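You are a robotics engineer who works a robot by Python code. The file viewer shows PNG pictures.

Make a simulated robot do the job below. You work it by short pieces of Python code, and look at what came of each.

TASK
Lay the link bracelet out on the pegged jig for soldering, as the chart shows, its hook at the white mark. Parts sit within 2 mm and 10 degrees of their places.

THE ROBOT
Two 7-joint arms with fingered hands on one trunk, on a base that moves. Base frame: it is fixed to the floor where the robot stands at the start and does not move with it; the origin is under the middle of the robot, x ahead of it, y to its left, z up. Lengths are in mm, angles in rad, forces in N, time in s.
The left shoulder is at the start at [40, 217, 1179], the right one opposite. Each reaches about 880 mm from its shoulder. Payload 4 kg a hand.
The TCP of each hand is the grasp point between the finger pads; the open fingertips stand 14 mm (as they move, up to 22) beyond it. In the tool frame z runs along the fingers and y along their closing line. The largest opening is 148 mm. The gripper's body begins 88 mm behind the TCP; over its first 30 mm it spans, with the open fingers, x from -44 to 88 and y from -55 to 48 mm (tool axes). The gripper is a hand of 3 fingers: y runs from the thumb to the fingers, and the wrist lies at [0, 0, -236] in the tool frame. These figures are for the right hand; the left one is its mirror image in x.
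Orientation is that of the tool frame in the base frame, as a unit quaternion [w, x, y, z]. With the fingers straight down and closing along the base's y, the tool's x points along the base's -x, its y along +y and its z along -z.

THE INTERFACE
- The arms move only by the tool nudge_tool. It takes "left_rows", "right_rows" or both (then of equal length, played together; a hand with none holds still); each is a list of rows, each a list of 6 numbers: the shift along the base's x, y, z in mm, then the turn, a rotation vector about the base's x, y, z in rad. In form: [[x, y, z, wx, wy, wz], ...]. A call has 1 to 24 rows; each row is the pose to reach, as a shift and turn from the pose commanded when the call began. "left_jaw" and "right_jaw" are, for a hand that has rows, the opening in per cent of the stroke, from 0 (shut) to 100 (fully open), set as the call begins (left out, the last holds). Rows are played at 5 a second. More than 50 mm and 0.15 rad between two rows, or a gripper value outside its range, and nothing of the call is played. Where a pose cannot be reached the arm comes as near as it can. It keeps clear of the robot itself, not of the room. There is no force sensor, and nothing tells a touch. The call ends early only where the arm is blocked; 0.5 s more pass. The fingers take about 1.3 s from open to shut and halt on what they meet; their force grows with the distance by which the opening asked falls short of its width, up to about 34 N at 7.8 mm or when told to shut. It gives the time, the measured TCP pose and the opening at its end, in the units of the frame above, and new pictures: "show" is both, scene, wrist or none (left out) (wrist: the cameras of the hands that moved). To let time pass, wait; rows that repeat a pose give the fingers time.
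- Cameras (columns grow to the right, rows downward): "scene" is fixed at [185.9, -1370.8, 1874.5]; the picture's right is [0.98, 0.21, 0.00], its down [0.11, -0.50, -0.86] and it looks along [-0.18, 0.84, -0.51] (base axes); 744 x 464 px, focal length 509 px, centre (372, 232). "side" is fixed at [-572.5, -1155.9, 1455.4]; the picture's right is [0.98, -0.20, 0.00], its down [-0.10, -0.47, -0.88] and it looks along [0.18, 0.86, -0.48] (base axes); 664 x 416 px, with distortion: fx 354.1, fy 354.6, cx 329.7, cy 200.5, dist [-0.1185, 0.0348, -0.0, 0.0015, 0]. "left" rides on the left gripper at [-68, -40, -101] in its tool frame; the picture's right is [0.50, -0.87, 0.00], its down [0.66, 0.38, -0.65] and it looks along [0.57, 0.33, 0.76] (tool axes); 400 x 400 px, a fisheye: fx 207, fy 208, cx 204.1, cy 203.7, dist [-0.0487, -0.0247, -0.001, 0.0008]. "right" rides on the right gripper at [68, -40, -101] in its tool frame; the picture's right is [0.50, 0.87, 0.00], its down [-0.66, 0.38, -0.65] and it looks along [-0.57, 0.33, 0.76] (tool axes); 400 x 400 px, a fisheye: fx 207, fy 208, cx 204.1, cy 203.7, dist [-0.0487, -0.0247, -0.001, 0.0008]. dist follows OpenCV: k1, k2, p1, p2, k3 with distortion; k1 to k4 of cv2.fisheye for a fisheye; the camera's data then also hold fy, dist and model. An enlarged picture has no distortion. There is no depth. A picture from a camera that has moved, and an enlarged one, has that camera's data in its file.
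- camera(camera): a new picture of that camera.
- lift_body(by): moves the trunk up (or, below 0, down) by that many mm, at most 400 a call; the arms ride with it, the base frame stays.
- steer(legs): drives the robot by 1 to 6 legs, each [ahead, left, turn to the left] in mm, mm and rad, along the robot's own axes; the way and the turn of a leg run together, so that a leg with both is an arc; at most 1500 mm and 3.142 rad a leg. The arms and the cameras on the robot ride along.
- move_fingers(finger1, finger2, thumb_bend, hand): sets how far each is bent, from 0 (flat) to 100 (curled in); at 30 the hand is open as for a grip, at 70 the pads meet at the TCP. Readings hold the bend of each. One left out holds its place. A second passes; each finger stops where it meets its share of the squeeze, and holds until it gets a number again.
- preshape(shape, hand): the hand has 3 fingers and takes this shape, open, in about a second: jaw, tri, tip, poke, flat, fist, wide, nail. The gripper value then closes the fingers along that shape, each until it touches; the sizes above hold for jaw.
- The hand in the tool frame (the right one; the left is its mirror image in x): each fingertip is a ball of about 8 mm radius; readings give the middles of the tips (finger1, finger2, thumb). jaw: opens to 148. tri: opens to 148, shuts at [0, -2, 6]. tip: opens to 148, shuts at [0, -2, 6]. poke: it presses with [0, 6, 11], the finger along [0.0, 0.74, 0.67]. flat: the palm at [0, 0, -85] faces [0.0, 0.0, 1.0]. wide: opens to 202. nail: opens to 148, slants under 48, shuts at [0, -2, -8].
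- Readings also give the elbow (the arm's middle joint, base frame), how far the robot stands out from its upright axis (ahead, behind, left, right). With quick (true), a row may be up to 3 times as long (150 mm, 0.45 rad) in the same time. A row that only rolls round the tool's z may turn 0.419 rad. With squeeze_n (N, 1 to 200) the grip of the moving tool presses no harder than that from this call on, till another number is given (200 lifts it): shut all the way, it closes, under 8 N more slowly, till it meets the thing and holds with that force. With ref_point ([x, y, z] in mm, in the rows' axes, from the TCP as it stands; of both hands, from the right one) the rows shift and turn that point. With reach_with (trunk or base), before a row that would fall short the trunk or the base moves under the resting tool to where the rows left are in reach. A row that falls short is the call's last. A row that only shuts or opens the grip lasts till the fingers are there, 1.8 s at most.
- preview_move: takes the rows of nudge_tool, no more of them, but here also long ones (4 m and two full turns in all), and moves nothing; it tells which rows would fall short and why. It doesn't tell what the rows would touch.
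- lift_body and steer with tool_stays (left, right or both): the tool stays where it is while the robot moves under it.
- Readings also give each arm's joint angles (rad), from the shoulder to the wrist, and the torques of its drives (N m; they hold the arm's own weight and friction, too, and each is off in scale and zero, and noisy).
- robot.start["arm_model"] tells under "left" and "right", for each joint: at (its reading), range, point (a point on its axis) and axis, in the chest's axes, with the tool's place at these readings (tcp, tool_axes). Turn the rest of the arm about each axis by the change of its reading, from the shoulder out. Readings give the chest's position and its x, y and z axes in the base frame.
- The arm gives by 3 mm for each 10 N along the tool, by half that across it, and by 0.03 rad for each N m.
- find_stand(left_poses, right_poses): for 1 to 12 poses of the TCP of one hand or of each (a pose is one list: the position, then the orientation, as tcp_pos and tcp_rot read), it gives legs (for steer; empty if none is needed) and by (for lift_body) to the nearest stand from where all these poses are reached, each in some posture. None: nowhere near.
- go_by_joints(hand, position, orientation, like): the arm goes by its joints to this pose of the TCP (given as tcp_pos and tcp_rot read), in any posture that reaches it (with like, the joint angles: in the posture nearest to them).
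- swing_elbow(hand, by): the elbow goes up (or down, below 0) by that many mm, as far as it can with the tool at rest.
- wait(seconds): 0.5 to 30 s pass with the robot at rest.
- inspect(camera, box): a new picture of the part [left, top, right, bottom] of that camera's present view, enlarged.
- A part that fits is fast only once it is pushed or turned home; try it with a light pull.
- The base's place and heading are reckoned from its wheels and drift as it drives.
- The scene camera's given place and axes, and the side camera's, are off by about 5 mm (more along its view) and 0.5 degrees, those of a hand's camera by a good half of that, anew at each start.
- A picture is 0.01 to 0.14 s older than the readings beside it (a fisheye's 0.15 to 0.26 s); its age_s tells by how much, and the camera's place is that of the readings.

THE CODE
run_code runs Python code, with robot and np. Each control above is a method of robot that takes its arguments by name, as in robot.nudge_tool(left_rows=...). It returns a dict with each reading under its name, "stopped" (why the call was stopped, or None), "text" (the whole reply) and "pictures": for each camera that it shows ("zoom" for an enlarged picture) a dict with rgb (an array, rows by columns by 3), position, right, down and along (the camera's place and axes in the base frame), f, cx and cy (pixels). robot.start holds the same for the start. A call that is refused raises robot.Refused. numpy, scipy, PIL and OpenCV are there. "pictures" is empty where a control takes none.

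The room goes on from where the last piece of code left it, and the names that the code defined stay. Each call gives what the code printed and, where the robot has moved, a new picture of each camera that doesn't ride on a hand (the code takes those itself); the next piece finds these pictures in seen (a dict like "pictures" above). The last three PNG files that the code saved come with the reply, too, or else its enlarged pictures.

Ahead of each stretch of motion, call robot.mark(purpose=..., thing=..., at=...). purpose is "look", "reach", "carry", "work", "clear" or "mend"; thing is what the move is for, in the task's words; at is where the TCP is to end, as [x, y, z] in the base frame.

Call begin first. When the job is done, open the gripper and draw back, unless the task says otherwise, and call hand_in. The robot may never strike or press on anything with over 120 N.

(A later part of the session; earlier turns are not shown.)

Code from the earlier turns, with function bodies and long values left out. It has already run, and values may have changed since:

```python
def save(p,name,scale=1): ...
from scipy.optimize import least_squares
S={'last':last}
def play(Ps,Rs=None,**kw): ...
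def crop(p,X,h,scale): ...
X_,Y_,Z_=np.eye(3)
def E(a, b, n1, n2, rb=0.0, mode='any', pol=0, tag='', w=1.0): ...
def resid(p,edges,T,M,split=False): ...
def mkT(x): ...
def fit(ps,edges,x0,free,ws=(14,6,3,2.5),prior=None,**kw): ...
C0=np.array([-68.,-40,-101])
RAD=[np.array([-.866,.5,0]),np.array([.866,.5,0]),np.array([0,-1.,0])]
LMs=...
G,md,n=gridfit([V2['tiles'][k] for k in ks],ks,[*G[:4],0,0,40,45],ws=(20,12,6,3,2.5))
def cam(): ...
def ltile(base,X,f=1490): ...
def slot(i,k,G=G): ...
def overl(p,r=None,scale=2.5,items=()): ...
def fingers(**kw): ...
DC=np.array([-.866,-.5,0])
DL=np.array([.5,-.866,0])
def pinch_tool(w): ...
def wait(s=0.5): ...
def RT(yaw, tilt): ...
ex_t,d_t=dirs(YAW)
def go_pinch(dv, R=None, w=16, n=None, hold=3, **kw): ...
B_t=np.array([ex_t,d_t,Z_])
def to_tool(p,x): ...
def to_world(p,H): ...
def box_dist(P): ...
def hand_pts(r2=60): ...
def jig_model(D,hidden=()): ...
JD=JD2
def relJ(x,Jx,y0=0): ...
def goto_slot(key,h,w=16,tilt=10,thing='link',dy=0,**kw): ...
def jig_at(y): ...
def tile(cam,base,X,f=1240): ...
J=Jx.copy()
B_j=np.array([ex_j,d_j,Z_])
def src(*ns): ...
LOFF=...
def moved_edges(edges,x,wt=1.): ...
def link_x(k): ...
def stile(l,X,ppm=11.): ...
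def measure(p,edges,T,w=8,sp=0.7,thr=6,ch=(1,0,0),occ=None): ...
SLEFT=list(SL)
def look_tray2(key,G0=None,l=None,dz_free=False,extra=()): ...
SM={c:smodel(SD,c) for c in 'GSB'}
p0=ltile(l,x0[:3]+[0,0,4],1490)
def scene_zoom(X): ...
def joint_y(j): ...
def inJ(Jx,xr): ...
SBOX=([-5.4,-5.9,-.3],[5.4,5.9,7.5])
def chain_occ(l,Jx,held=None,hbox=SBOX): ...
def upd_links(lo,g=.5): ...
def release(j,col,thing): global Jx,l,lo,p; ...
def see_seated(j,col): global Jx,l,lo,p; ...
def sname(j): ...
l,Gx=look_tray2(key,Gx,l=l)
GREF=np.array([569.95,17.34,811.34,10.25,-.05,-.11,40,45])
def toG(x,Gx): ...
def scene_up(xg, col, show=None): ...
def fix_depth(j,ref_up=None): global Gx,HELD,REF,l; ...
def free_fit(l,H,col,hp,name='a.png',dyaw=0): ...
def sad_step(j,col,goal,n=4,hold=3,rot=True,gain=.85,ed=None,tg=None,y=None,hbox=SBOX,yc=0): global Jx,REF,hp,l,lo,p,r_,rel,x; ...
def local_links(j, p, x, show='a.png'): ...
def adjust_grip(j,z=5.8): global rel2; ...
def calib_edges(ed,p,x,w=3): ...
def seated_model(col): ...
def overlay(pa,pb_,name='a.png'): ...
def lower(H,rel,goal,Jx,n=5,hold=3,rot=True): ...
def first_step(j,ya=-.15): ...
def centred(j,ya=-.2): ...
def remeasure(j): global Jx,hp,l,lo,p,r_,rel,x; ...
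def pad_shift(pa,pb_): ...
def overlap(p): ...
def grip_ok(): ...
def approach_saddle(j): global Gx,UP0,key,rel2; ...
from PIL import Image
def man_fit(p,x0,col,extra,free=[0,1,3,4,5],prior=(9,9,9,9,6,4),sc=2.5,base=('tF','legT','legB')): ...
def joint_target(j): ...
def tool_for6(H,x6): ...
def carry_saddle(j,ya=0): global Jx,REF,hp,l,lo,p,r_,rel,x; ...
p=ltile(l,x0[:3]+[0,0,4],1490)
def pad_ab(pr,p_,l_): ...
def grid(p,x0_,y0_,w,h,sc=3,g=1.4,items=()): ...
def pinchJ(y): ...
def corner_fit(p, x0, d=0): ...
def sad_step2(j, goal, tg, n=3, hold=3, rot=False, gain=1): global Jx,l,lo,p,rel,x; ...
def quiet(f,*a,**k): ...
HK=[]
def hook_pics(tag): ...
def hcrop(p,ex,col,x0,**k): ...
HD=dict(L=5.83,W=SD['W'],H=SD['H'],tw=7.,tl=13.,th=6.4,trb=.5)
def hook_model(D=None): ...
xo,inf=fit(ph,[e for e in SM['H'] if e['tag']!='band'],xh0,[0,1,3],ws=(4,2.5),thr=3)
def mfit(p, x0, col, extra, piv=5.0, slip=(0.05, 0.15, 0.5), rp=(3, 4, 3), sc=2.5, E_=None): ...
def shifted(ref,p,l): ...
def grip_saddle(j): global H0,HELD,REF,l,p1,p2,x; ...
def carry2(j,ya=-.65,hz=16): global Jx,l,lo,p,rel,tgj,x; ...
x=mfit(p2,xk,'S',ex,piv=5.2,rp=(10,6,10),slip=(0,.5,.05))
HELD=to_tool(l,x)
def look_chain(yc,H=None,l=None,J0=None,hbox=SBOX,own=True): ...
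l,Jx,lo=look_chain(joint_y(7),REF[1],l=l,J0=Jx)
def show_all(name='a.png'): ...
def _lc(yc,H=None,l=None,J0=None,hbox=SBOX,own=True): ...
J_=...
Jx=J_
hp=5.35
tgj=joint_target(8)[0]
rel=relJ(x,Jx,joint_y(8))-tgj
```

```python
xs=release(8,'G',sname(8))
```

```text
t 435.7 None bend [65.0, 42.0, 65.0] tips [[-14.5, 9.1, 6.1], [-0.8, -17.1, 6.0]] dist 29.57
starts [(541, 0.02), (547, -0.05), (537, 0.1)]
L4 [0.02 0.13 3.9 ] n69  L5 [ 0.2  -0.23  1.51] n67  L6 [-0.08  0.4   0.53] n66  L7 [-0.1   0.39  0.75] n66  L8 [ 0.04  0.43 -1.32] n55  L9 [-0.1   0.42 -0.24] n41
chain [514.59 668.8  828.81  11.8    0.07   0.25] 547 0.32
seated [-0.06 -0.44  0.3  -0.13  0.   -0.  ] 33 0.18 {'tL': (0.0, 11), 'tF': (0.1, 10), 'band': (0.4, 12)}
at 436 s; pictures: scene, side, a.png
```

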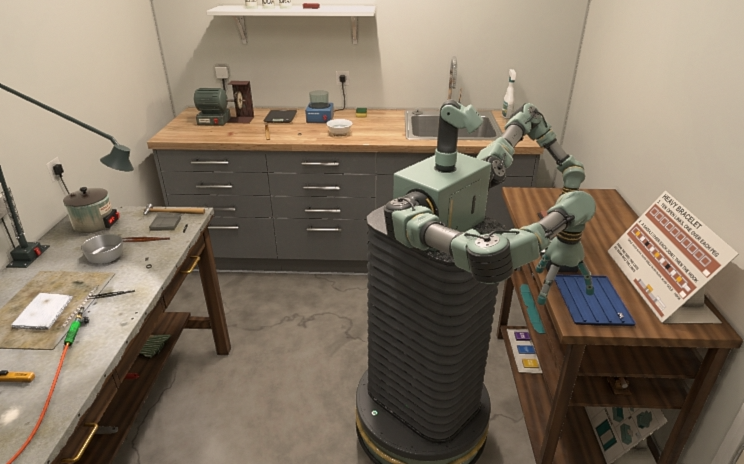

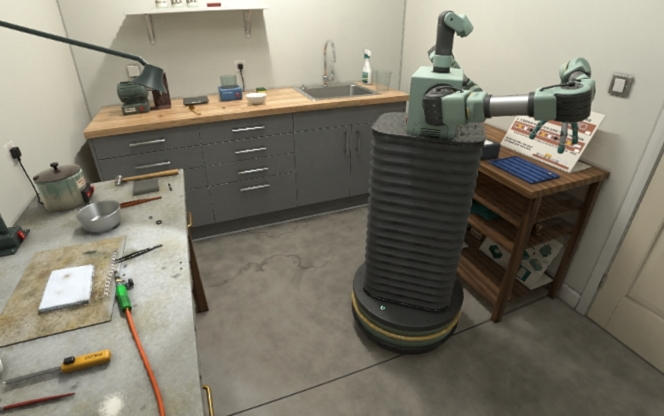

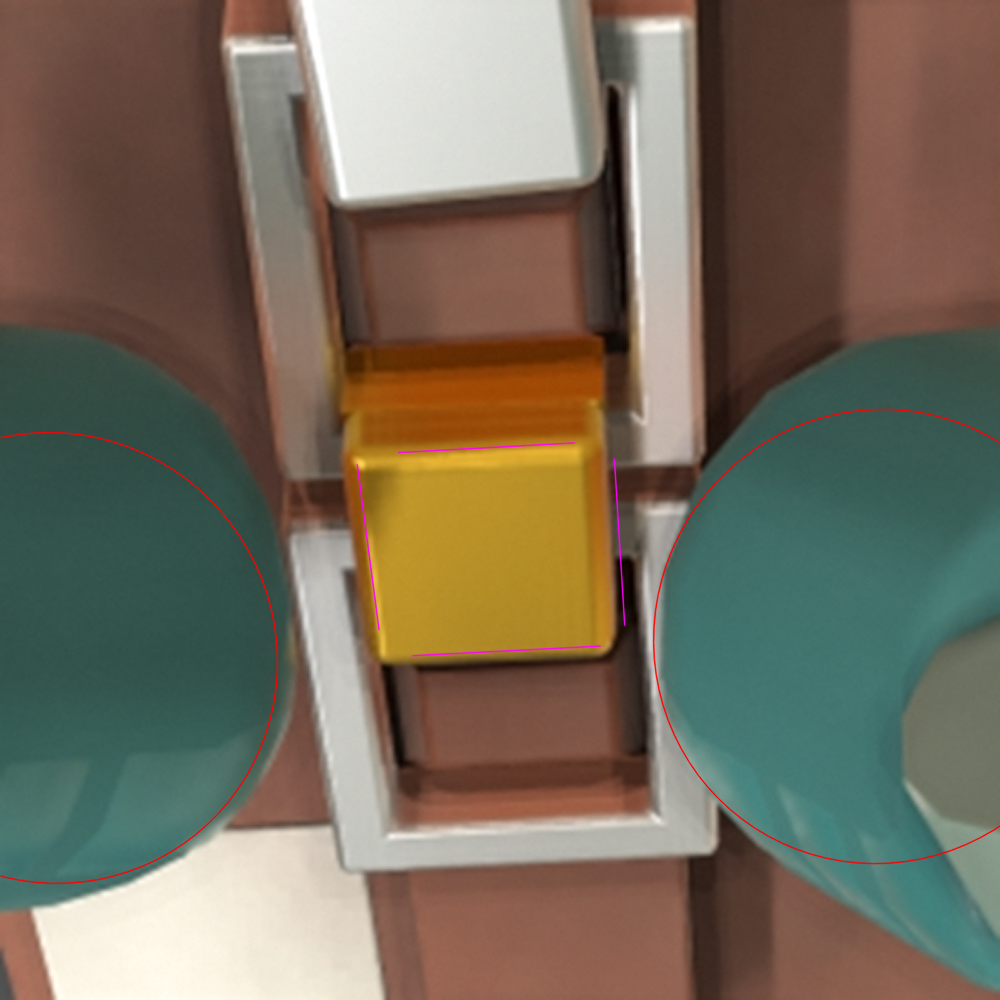

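```python
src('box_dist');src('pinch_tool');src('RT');print(DL,DC,RAD,C0)
pw=ltile(l,inJ(Jx,[0,-235,8,0,0,0])[:3],560);save({'rgb':overl(pw)},'a.png')
R,t=mkT(np.r_[J[:4],0,0])
for tilt in(10,14,18):
  for r2 in(60,45,36,30):
    Rq=RT(J[3]-3,tilt);P=t+R@np.array([0,-204,12.5])-Rq@pinch_tool(7);pts,rad=hand_pts(r2);d=box_dist(P+pts@Rq.T)-rad;print(tilt,r2,np.round(d[4:8],1),round(d.min(),1))
rc=robot.camera(camera='right')['pictures']['right'];pr=tile('right',rc,slot(3,0,GREF)+[0,-4,4],1490)
Image.fromarray(crop(pr,slot(3,0,GREF)+[0,-4,4],50,10)).save('b.png')
zs=scene_zoom(slot(3,0,GREF)+[0,-4,4]);Image.fromarray(crop(zs,slot(3,0,GREF)+[0,-4,4],45,11)).save('c.png')
```

```text
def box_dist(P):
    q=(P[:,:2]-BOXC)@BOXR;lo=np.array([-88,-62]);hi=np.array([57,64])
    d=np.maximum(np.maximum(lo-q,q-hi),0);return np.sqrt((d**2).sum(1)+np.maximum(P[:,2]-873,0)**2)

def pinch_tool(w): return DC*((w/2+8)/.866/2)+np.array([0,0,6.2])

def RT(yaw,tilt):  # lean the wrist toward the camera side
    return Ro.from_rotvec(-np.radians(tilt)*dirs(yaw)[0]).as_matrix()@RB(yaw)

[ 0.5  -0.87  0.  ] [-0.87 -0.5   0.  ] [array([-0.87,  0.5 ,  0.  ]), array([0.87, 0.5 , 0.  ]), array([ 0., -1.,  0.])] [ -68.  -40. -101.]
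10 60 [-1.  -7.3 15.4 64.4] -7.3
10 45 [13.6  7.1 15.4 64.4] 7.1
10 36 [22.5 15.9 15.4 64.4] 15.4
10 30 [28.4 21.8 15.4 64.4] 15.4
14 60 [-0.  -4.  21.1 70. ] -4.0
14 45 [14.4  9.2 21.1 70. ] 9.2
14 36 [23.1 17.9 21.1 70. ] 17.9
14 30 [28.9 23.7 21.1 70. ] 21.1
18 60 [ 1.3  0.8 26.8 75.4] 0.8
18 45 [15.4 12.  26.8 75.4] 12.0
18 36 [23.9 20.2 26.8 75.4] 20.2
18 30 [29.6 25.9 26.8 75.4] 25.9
at 436 s; pictures: a.png, b.png, c.png
```

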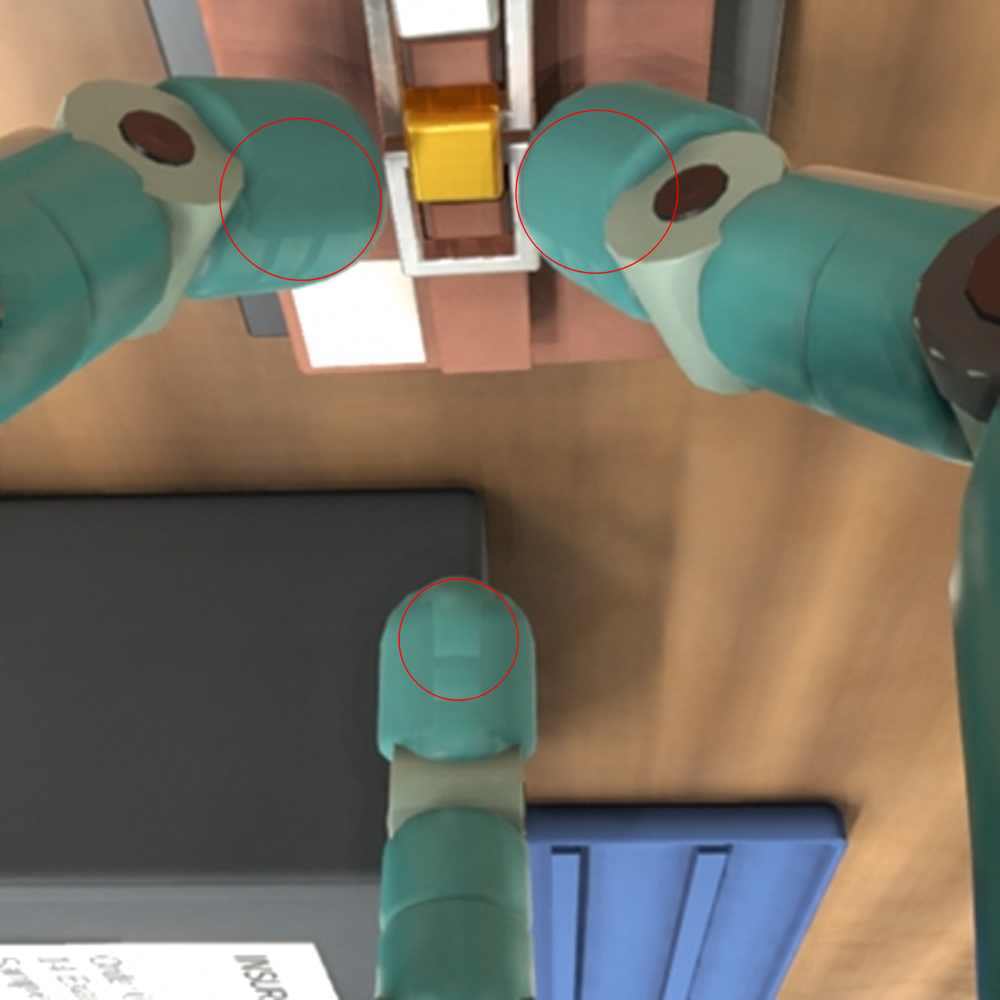

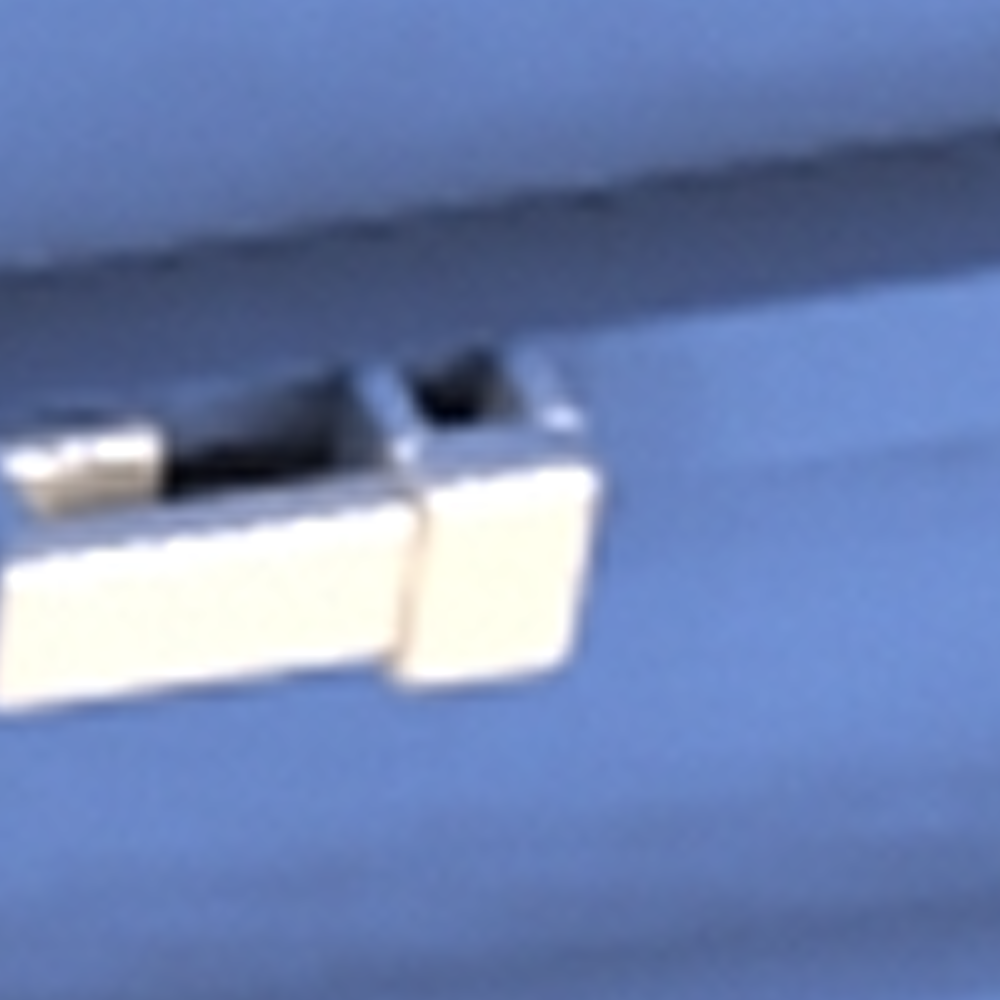

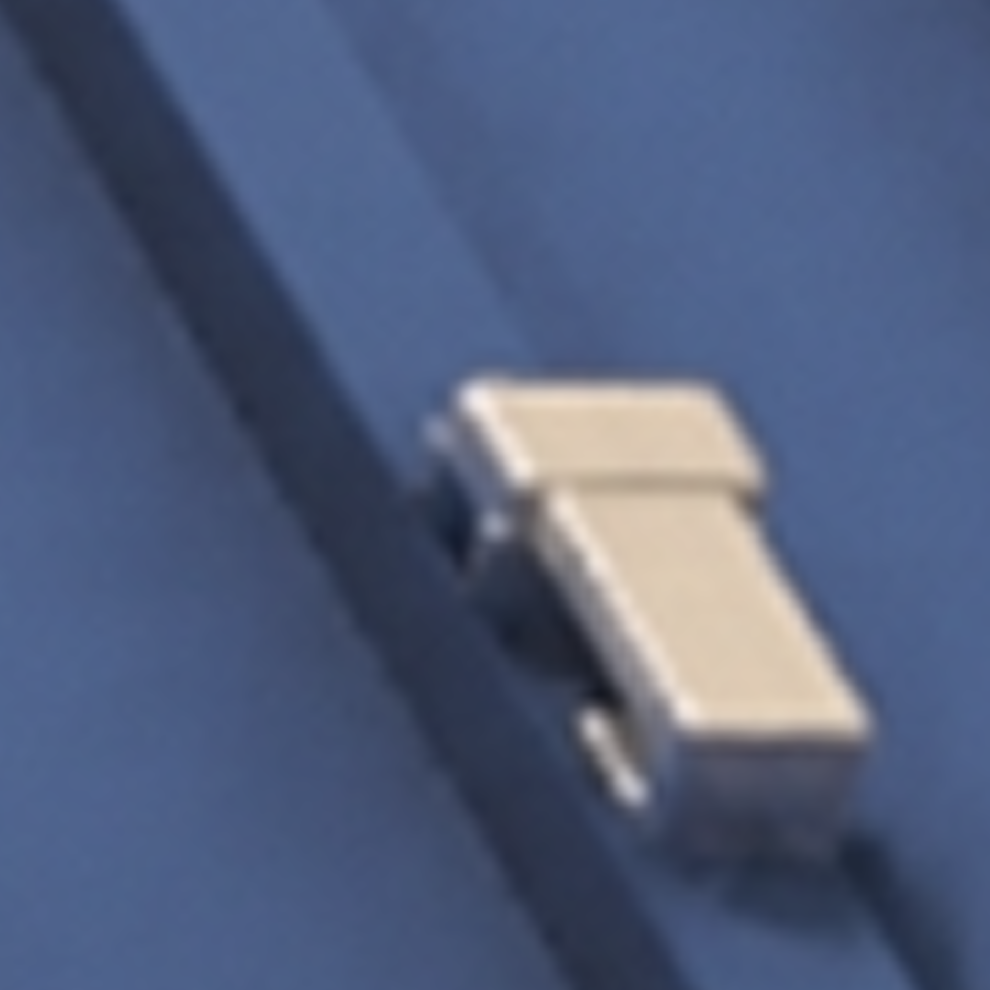

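```python
LOFF[8]=(.08,.36,-1.25);LOFF[9]=(-.17,.42,0.)
HD.update(th=6.6,tl=12.7);SM['H']=[e for e in hook_model() if e['tag']!='band'];HY=-11.;WH=7.
robot.mark(purpose='reach',thing='hook',at=[float(v) for v in slot(3,0)+d_t*HY+Z_*12])
fingers(finger2=57);print(S['last']['left_fingertips']);S['r2']=33
def see_hook(tag='a.png'):
    global l,Gx,p0,x
    l,Gx=look_tray2((3,0),Gx);x0=np.r_[slot(3,0,Gx),Gx[3:6]];p0=ltile(l,x0[:3]+[0,0,4]-d_t*5,1490)
    x,inf=fit(p0,SM['H'],x0,[0,1,3],ws=(5,2.5),thr=3);rel=(l['tcp']+l['Rt']@pinch_tool(WH)-x[:3])@B_t.T
    print('hook off',(x-x0)[:3]@B_t.T,(x-x0)[3],inf['n'],round(inf['med'],2),'pinch rel',rel,{SM['H'][i]['tag']:(round(float(np.median(r)),1),len(r)) for i,r in resid(p0,SM['H'],mkT(x),inf['M'][0],True).items()})
    save({'rgb':overl(p0,items=[(SM['H'],mkT(x),(255,0,255))])},tag);return rel
r=goto_slot((3,0),16,w=WH,thing='hook',dy=HY,squeeze_n=3);Gx=G.copy()
rel=see_hook();oh=S['P'][2]-rel[2]
```

```text
t 437.1 None bend [64.0, 49.0, 64.0] tips [[-14.9, 8.7, 6.8], [-0.4, -18.9, 5.9]] dist 31.19
[[-14.9, 8.7, 6.8], [41.3, 23.3, 6.2], [-0.4, -18.9, 5.9]]
arc len 541 rows 16 step 44 up 130 70 part clear 24 top 919
t 441.2 stopped None tcp [691.8  20.5 834.9] err [-1.67 -1.39  0.8 ] rot err deg [ 0.04  0.21 -0.42]
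tray [570.55  16.09 810.27  10.28   0.03  -0.32] dz 0.00 0.16 309
hook off [-0.06 -0.    0.  ] 0.09455791734970909 83 0.19 pinch rel [  0.62 -11.43  16.79] {'tL': (-0.1, 5), 'tR': (-0.1, 5), 'legT': (-0.6, 11), 'legVL': (0.2, 6), 'sL': (-0.1, 14), 'legVR': (-0.0, 6), 'sR': (-0.1, 14), 'sF': (1.5, 10), 'tF': (0.2, 12)}
at 441 s; pictures: scene, side, a.png
```

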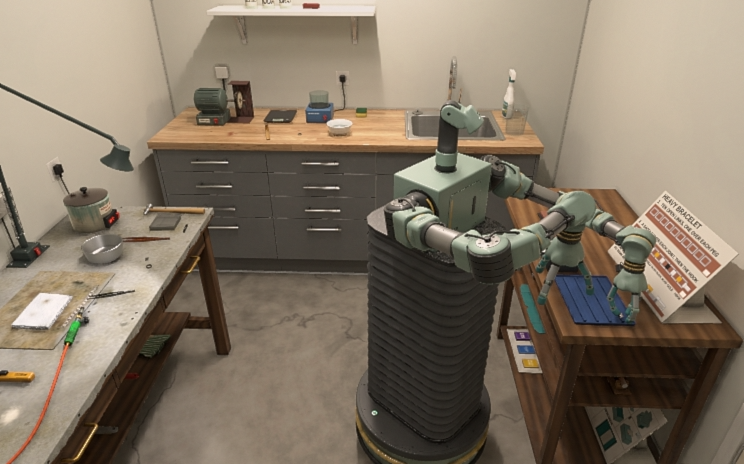

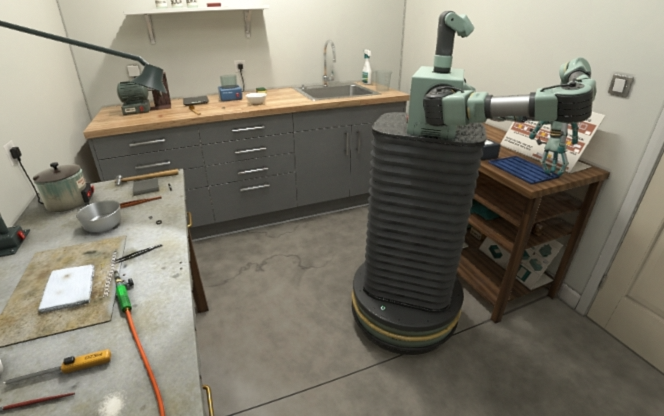

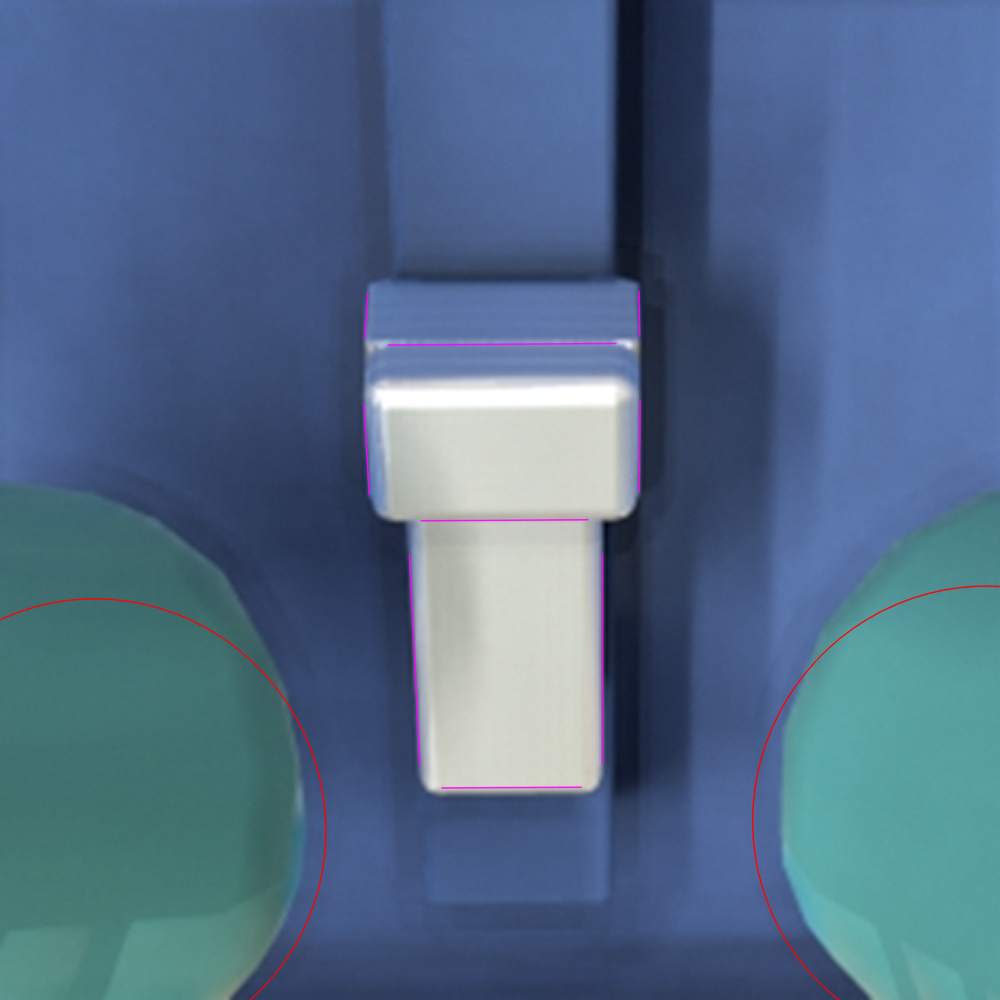

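```python
HK.append((p0,Gx.copy()))
views=[(HK[0][0],xo),(p0,x)]
def hres(v,Ms=None):
    D=dict(HD,th=v[0],tl=v[1],tw=v[2],L=v[3]);ed_=[e for e in hook_model(D) if e['tag']!='band'];out=[];MM=[]
    for i,(pp,xx) in enumerate(views):
        y=xx.copy();y[:2]+=v[4+2*i:6+2*i];M=Ms[i] if Ms else measure(pp,ed_,mkT(y),3,thr=3);MM.append(M);out.append(resid(pp,ed_,mkT(y),M))
    return np.concatenate(out) if Ms else MM
v=np.array([6.6,12.7,7,5.83,0,0,0,0.])
for it in range(3):
    Ms=hres(v);s=least_squares(lambda u:hres(u,Ms),v,loss='soft_l1',f_scale=.5);v=s.x
print(v,np.median(np.abs(s.fun)))
HD.update(th=float(v[0]),tl=float(v[1]),tw=float(v[2]),L=float(v[3]));SM['H']=[e for e in hook_model() if e['tag']!='band']
# the rail's end, as a landmark
def rail_end(pp,G_,ye):
    e=[dict(E([120-3,ye,0],[120+3,ye,0],Z_,-Y_,0,'any',0,'end'),sp=.5)];T=mkT(G_[:6]);M=measure(pp,e,T,8,thr=2)
    return least_squares(lambda u:resid(pp,[dict(e[0],a=e[0]['a']+[0,u[0],0],b=e[0]['b']+[0,u[0],0])],T,M),[0.],loss='soft_l1').x[0]+ye
print(rail_end(p0,Gx,-28),rail_end(HK[0][0],HK[0][1],-28),S['last']['left_bend'])
rc=robot.camera(camera='right')['pictures']['right'];pr0=tile('right',rc,slot(3,0,GREF)+[0,-4,4],1490)
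zs0=scene_zoom(slot(3,0,GREF)+[0,-4,4])
Image.fromarray(np.hstack([crop(pr0,slot(3,0,GREF)+[0,-4,4],70,5),crop(zs0,slot(3,0,GREF)+[0,-4,4],70,5)])).save('b.png')
```

```text
[ 6.37 13.15  6.99  5.87 -0.01  0.03 -0.01  0.04] 0.11125400358263043
-27.38439098520895 -27.49741311309567 [64.0, 56.0, 64.0]
at 441 s; pictures: b.png
```

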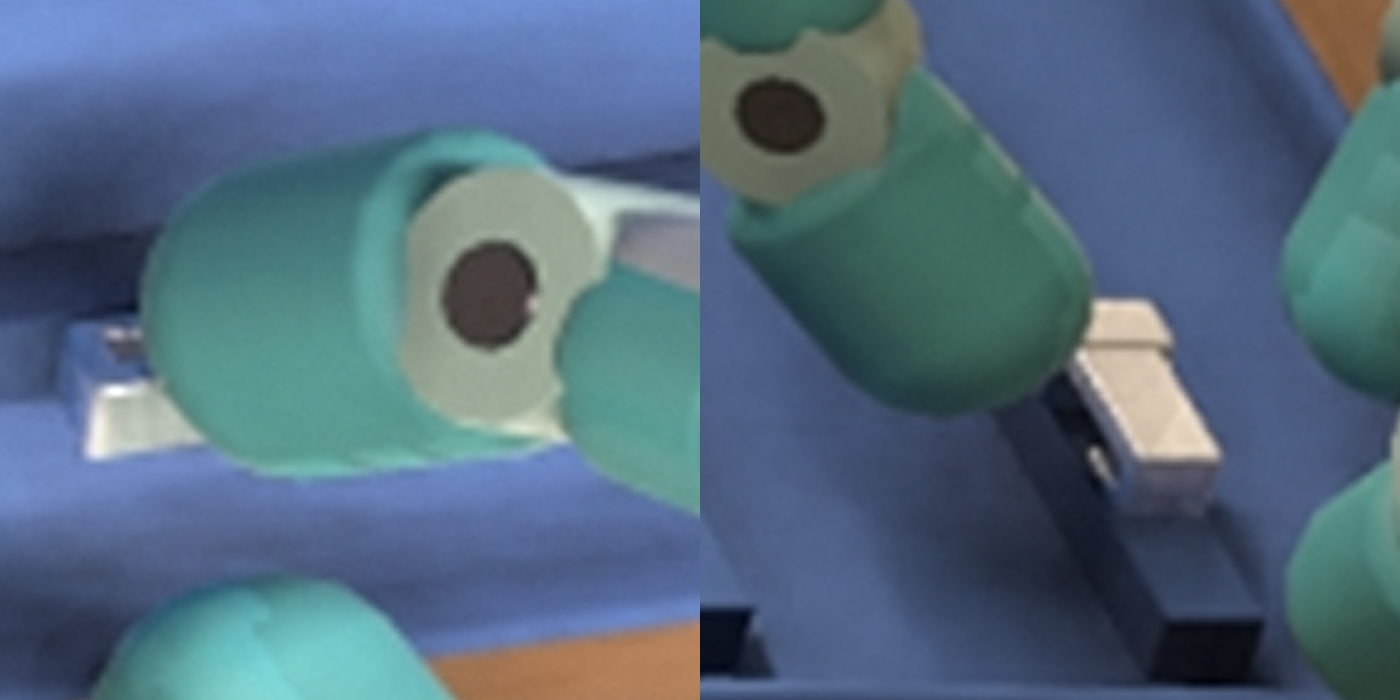

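```python
cmd=(np.array([0,HY,0])-rel)*.75;cmd[2]=5.3-rel[2]+.7*(817.6-oh);print(oh,cmd)
go_pinch(cmd@B_t,w=WH,n=5,hold=3)
rel2=see_hook();print('move err',rel2-rel-cmd)
zs0=scene_zoom(slot(3,0,GREF)+[0,-4,4]);Image.fromarray(crop(zs0,slot(3,0,GREF)+[0,-6,4],70,7)).save('b.png')
```

```text
817.3110171302078 [ -0.47   0.32 -11.29]
t 442.9 stopped None tcp [691.2  20.3 824. ] err [-1.76 -1.82  1.19] rot err deg [ 0.04  0.21 -0.42]
tray [569.7   14.83 810.57  10.23   0.03  -0.22] dz 0.00 0.14 315
hook off [ 0.04 -0.01  0.  ] 0.08599287040672898 76 0.28 pinch rel [ -0.11 -10.82   5.24] {'tL': (0.1, 3), 'legT': (-0.1, 11), 'legVL': (0.3, 6), 'sL': (0.1, 14), 'legVR': (0.2, 6), 'sR': (0.2, 14), 'sF': (1.1, 10), 'tF': (-1.9, 12)}
move err [-0.27  0.29 -0.26]
at 443 s; pictures: scene, side, a.png, b.png
```

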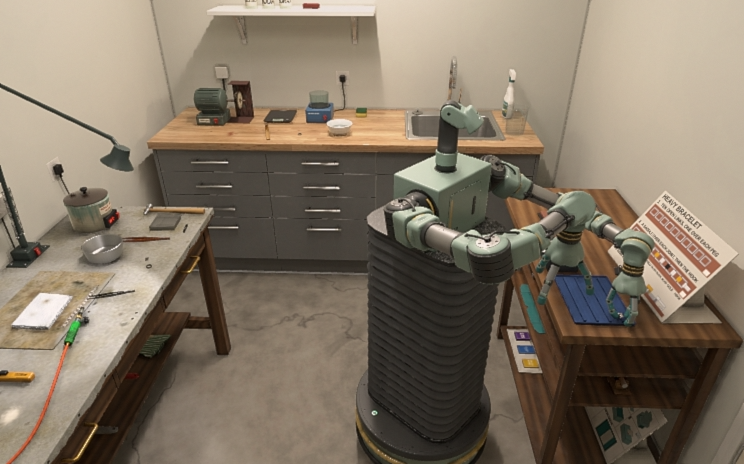

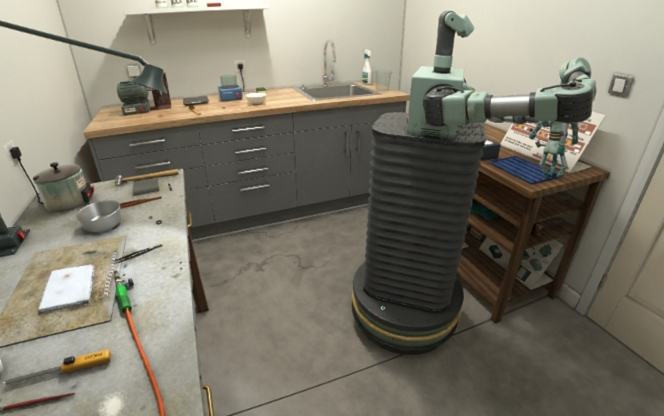

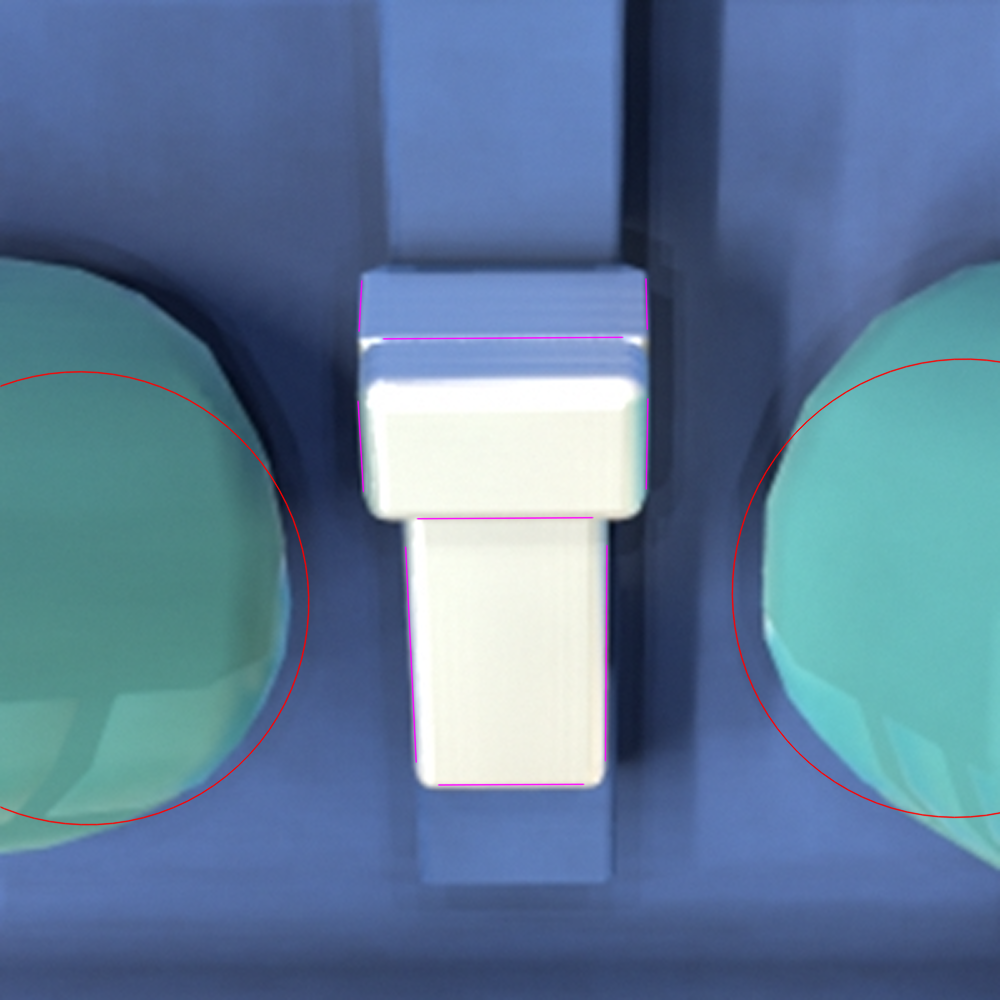

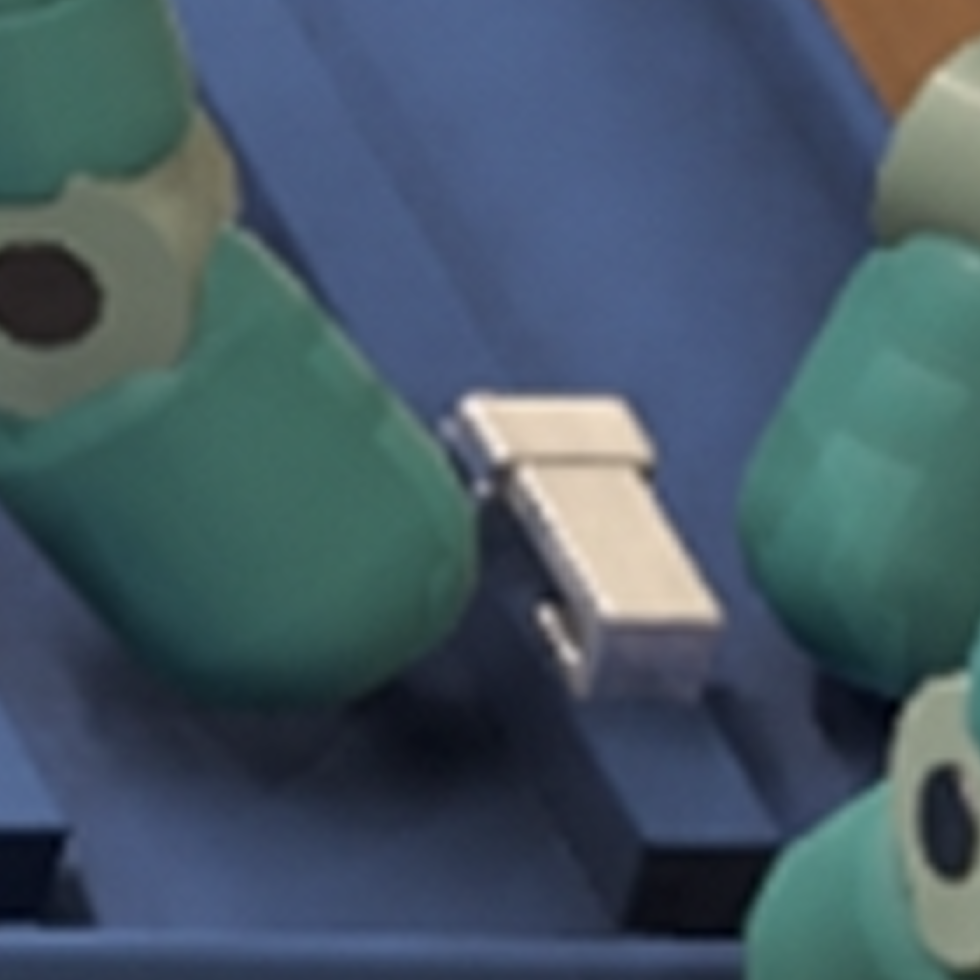

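```python
HE=[e for e in SM['H'] if e['tag']!='tF']+[dict(E([-3.2,HD['L']/2-.2,0],[3.2,HD['L']/2-.2,0],Y_,-Z_,0,'any',0,'tip'),sp=.5)]
for s_,t_ in((-1,'cL'),(1,'cR')): pass
def hfit(p_,x0,ws=(12,6,3,2.5),prior=(3,3,3,6,6,6),use=None):
    e_=[e for e in HE if e['tag']!='tip'] if use is None else [e for e in HE if e['tag'] in use]
    x_,inf=fit(p_,e_,x0,[0,1,3],ws=ws[:-2],thr=3,prior=prior) if len(ws)>2 else (x0,None)
    x_,inf=fit(p_,e_,x_,[0,1,3,4,5],ws=ws[-2:],thr=3,prior=prior)
    print('hook fit',(x_-x0)[:3]@B_t.T,(x_-x0)[3:],inf['n'],round(inf['med'],2),{e_[i]['tag']:(round(float(np.median(r)),1),len(r)) for i,r in resid(p_,e_,mkT(x_),inf['M'][0],True).items()});return x_
def htile(l_,x_): return ltile(l_,x_[:3]+mkT(x_)[0]@np.array([0,-5,4]),1490)
H0=to_tool(p0,x);xpre=x.copy();Gpre=Gx.copy()
fingers(finger1=68.0,thumb_bend=68.0);wait(1.8);print('gap',S['last']['left_finger_gap'])
l=cam();x0=to_world(l,H0);p1=htile(l,x0);x=hfit(p1,x0)
save({'rgb':overl(p1,items=[(HE,mkT(x),(255,0,255))])},'a.png')
zs1=scene_zoom(slot(3,0,GREF)+[0,-4,4]);Image.fromarray(crop(zs1,slot(3,0,GREF)+[0,-6,4],70,7)).save('b.png')
```

```text
t 444.3 None bend [66.0, 56.0, 68.0] tips [[-12.8, 6.8, 6.2], [-0.4, -12.0, 5.8]] dist 22.52
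t 446.1 bend [67.0, 56.0, 68.0] tips [[-12.6, 6.2, 6.5], [-0.1, -11.3, 5.6]] dist 21.52 [691.2, 20.3, 824.2]
gap 6.4
hook fit [-0.54 -0.9   0.  ] [ 0.88 -0.61 -2.47] 34 0.12 {'legT': (-0.1, 11), 'legVL': (0.0, 6), 'sL': (-0.1, 2), 'sF': (0.0, 10)}
Traceback (most recent call last):
  File "code253", line 12, in <module>
    save({'rgb':overl(p1,items=[(HE,mkT(x),(255,0,255))])},'a.png')
                ~~~~~^^^^^^^^^^^^^^^^^^^^^^^^^^^^^^^^^^^^
  File "code28", line 8, in overl
    for C in tipsW(p,r):
             ~~~~~^^^^^
  File "code28", line 5, in tipsW
    def tipsW(p,r=None): return p['tcp']+(np.array((r or S['last'])['left_fingertips'])+HE[17:26].reshape(3,3))@p['Rt'].T
                                                                                        ^^^^^^^^^^^^^^^^^
AttributeError: 'list' object has no attribute 'reshape'
at 446 s; pictures: scene, side, 3008_zoom.png
```

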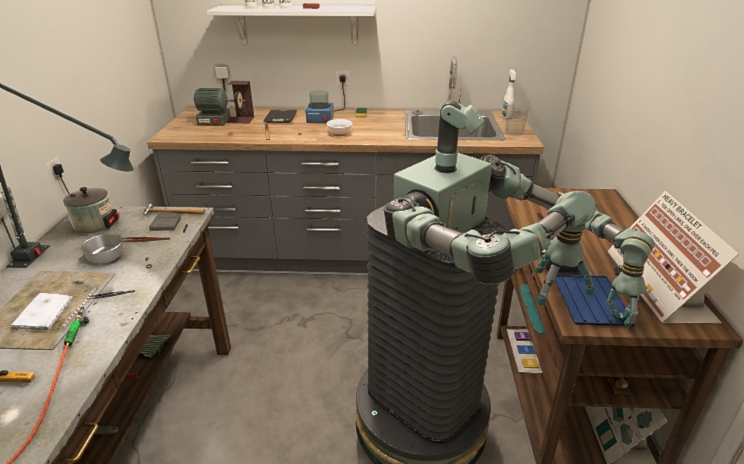

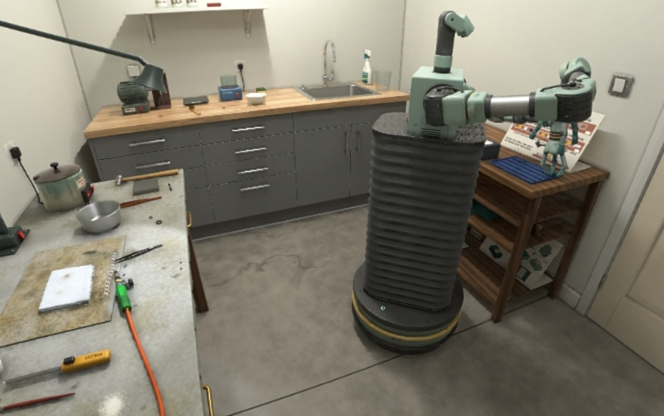

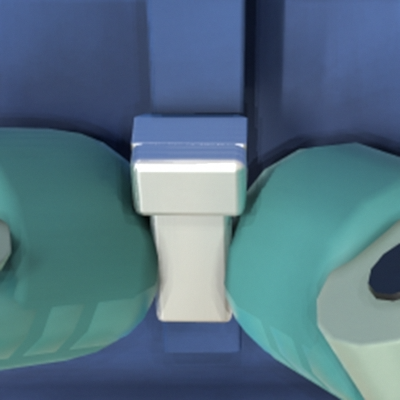

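```python
HKE=HE
def tipsW(p,r=None): return p['tcp']+np.array((r or S['last'])['left_fingertips'])@p['Rt'].T
save({'rgb':overl(p1,items=[(HKE,mkT(x),(255,0,255))])},'a.png')
zs1=scene_zoom(slot(3,0,GREF)+[0,-4,4]);Image.fromarray(crop(zs1,slot(3,0,GREF)+[0,-6,4],70,7)).save('b.png')
Image.fromarray(grid(p1,300,260,360,580,sc=2.2,g=1.05)).save('c.png')
```

```text
at 446 s; pictures: a.png, b.png, c.png
```

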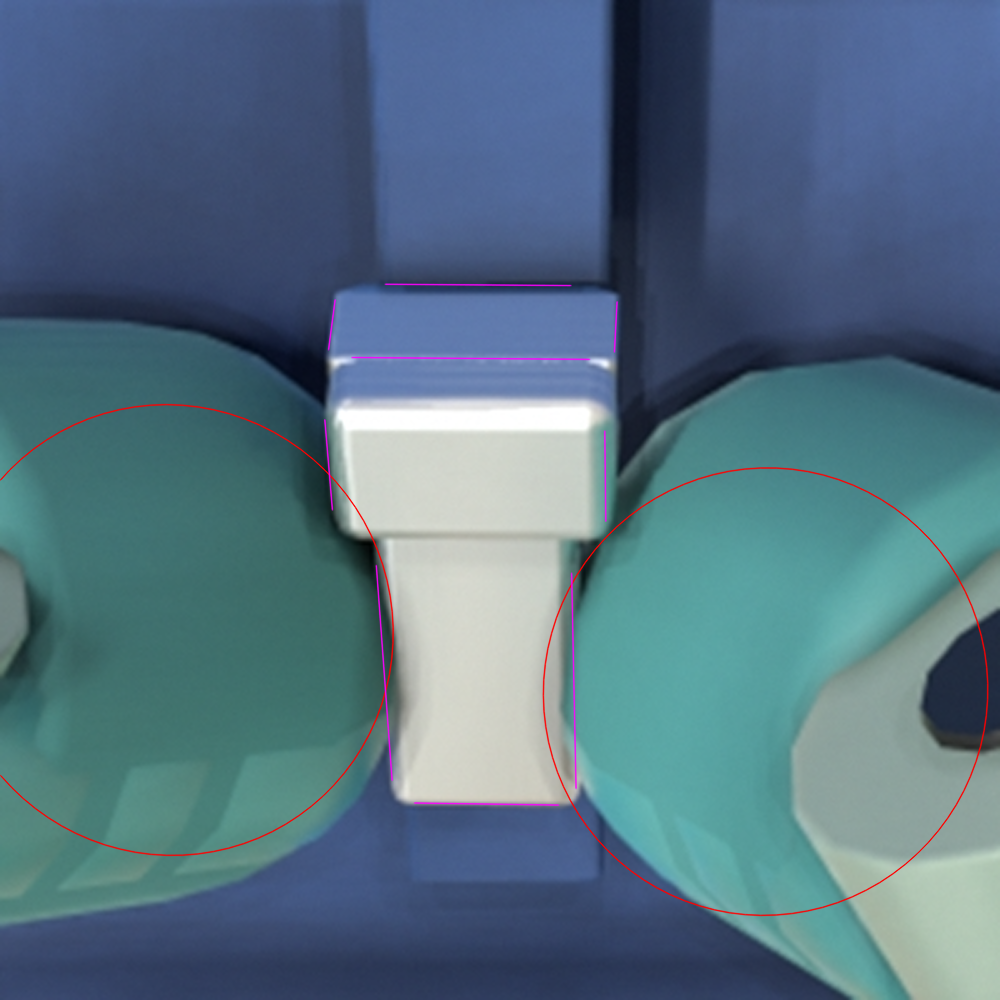

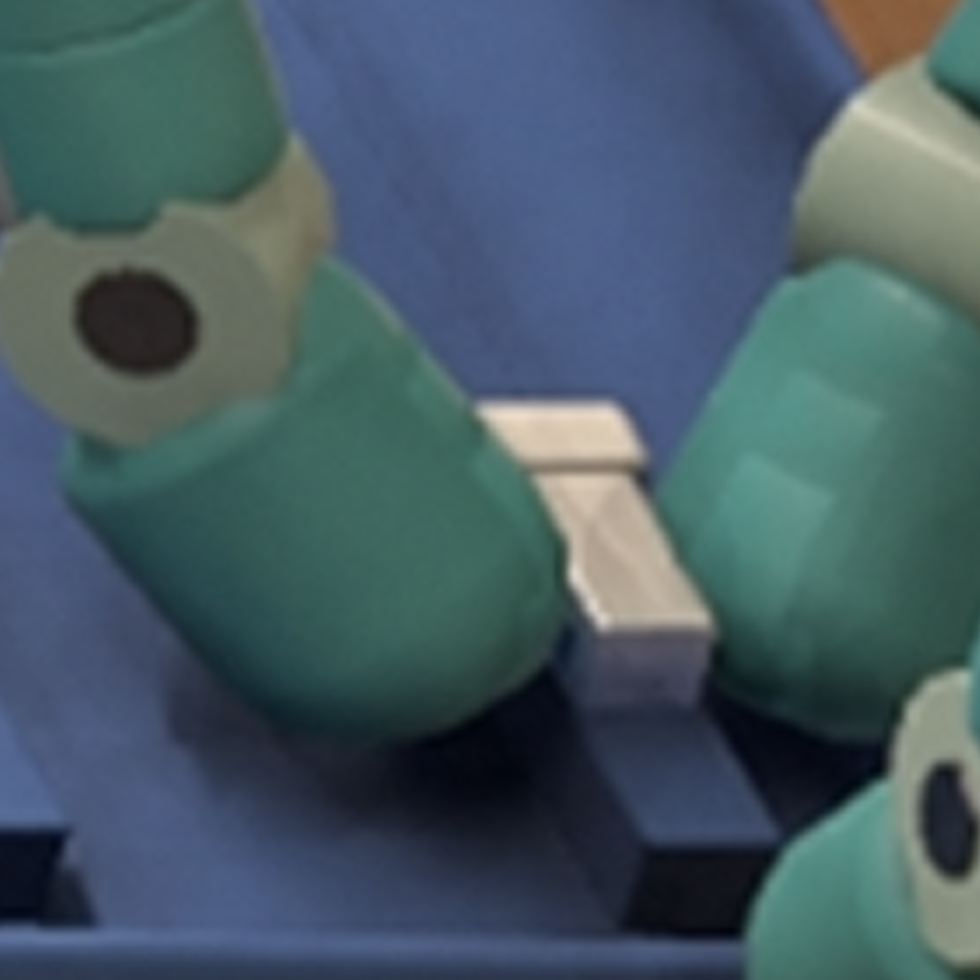

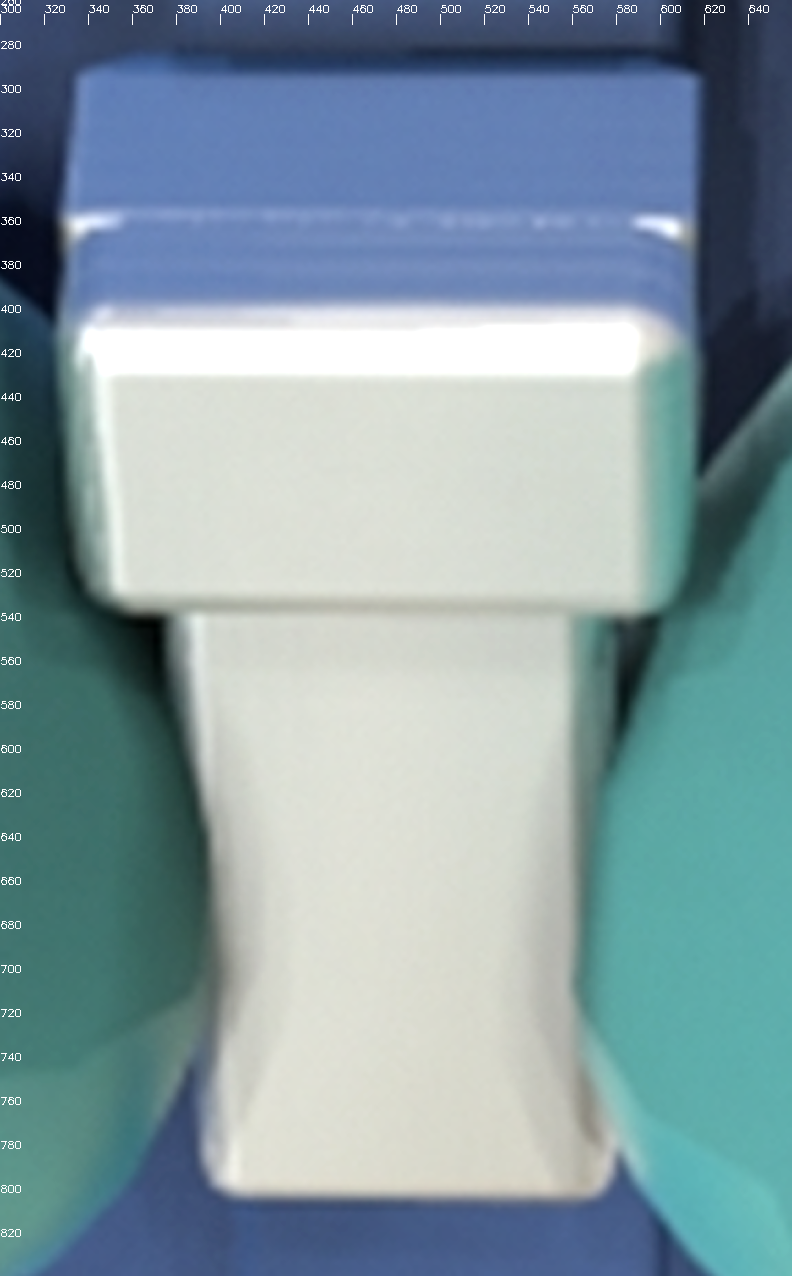

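```python
ex=[('legVL',(335,300)),('legVL',(329,350)),('legVR',(618,302)),('legVR',(616,350)),('sL',(389,745)),('sL',(391,780)),('sR',(579,785)),('legT',(360,357)),('legT',(570,360)),('sF',(420,803)),('sF',(555,804.5))]
HEd={e['tag']:e for e in HKE+SM['H']}
x=mfit(p1,x,'H',ex,piv=[0,-11,5.3],rp=(6,6,6),slip=(0,.5,.05),E_=HEd);print(x-xpre)
H1=to_tool(p1,x);x1=x.copy();SLEFT.remove((3,0))
YH=-189-8.2+LOFF[9][1]
robot.mark(purpose='carry',thing='hook to the last link, at the white mark',at=jig_at(YH+HY))
P=S['P'].copy();play([P+Z_*h for h in(1,2.4,3.6,3.6,3.6,3.6)]);print('gap',S['last']['left_finger_gap'])
l=cam();x0=to_world(l,H1);p2=htile(l,x0);x=hfit(p2,x0);print('pads',np.round(pad_shift(p1,p2),1).tolist())
save({'rgb':overl(p2,items=[(HKE,mkT(x0),(255,0,255))])},'a.png')
Image.fromarray(grid(p2,300,260,360,580,sc=2.2,g=1.05)).save('c.png')
```

```text
change [ 0.02  0.01  0.02 -0.16  0.1   0.19] res [-0.3 -0.1  0.1  0.2  0.1  0.3 -1.3  0.3 -0.3 -0.1  0. ]
[-0.34 -0.96  0.14  0.73 -0.51 -2.29]
t 447.4 stopped None tcp [691.8  19.8 826.9] err [-1.16 -2.32  0.49] rot err deg [ 0.04  0.21 -0.42]
gap 6.5
hook fit [0.57 0.5  0.  ] [-1.44 -2.55 -3.17] 34 0.14 {'legT': (-0.0, 11), 'legVL': (0.0, 6), 'sL': (-0.1, 2), 'sF': (0.0, 10)}
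pads [[-2.3, -3.8], [-2.2, 0.5]]
at 447 s; pictures: scene, side, a.png, c.png
```

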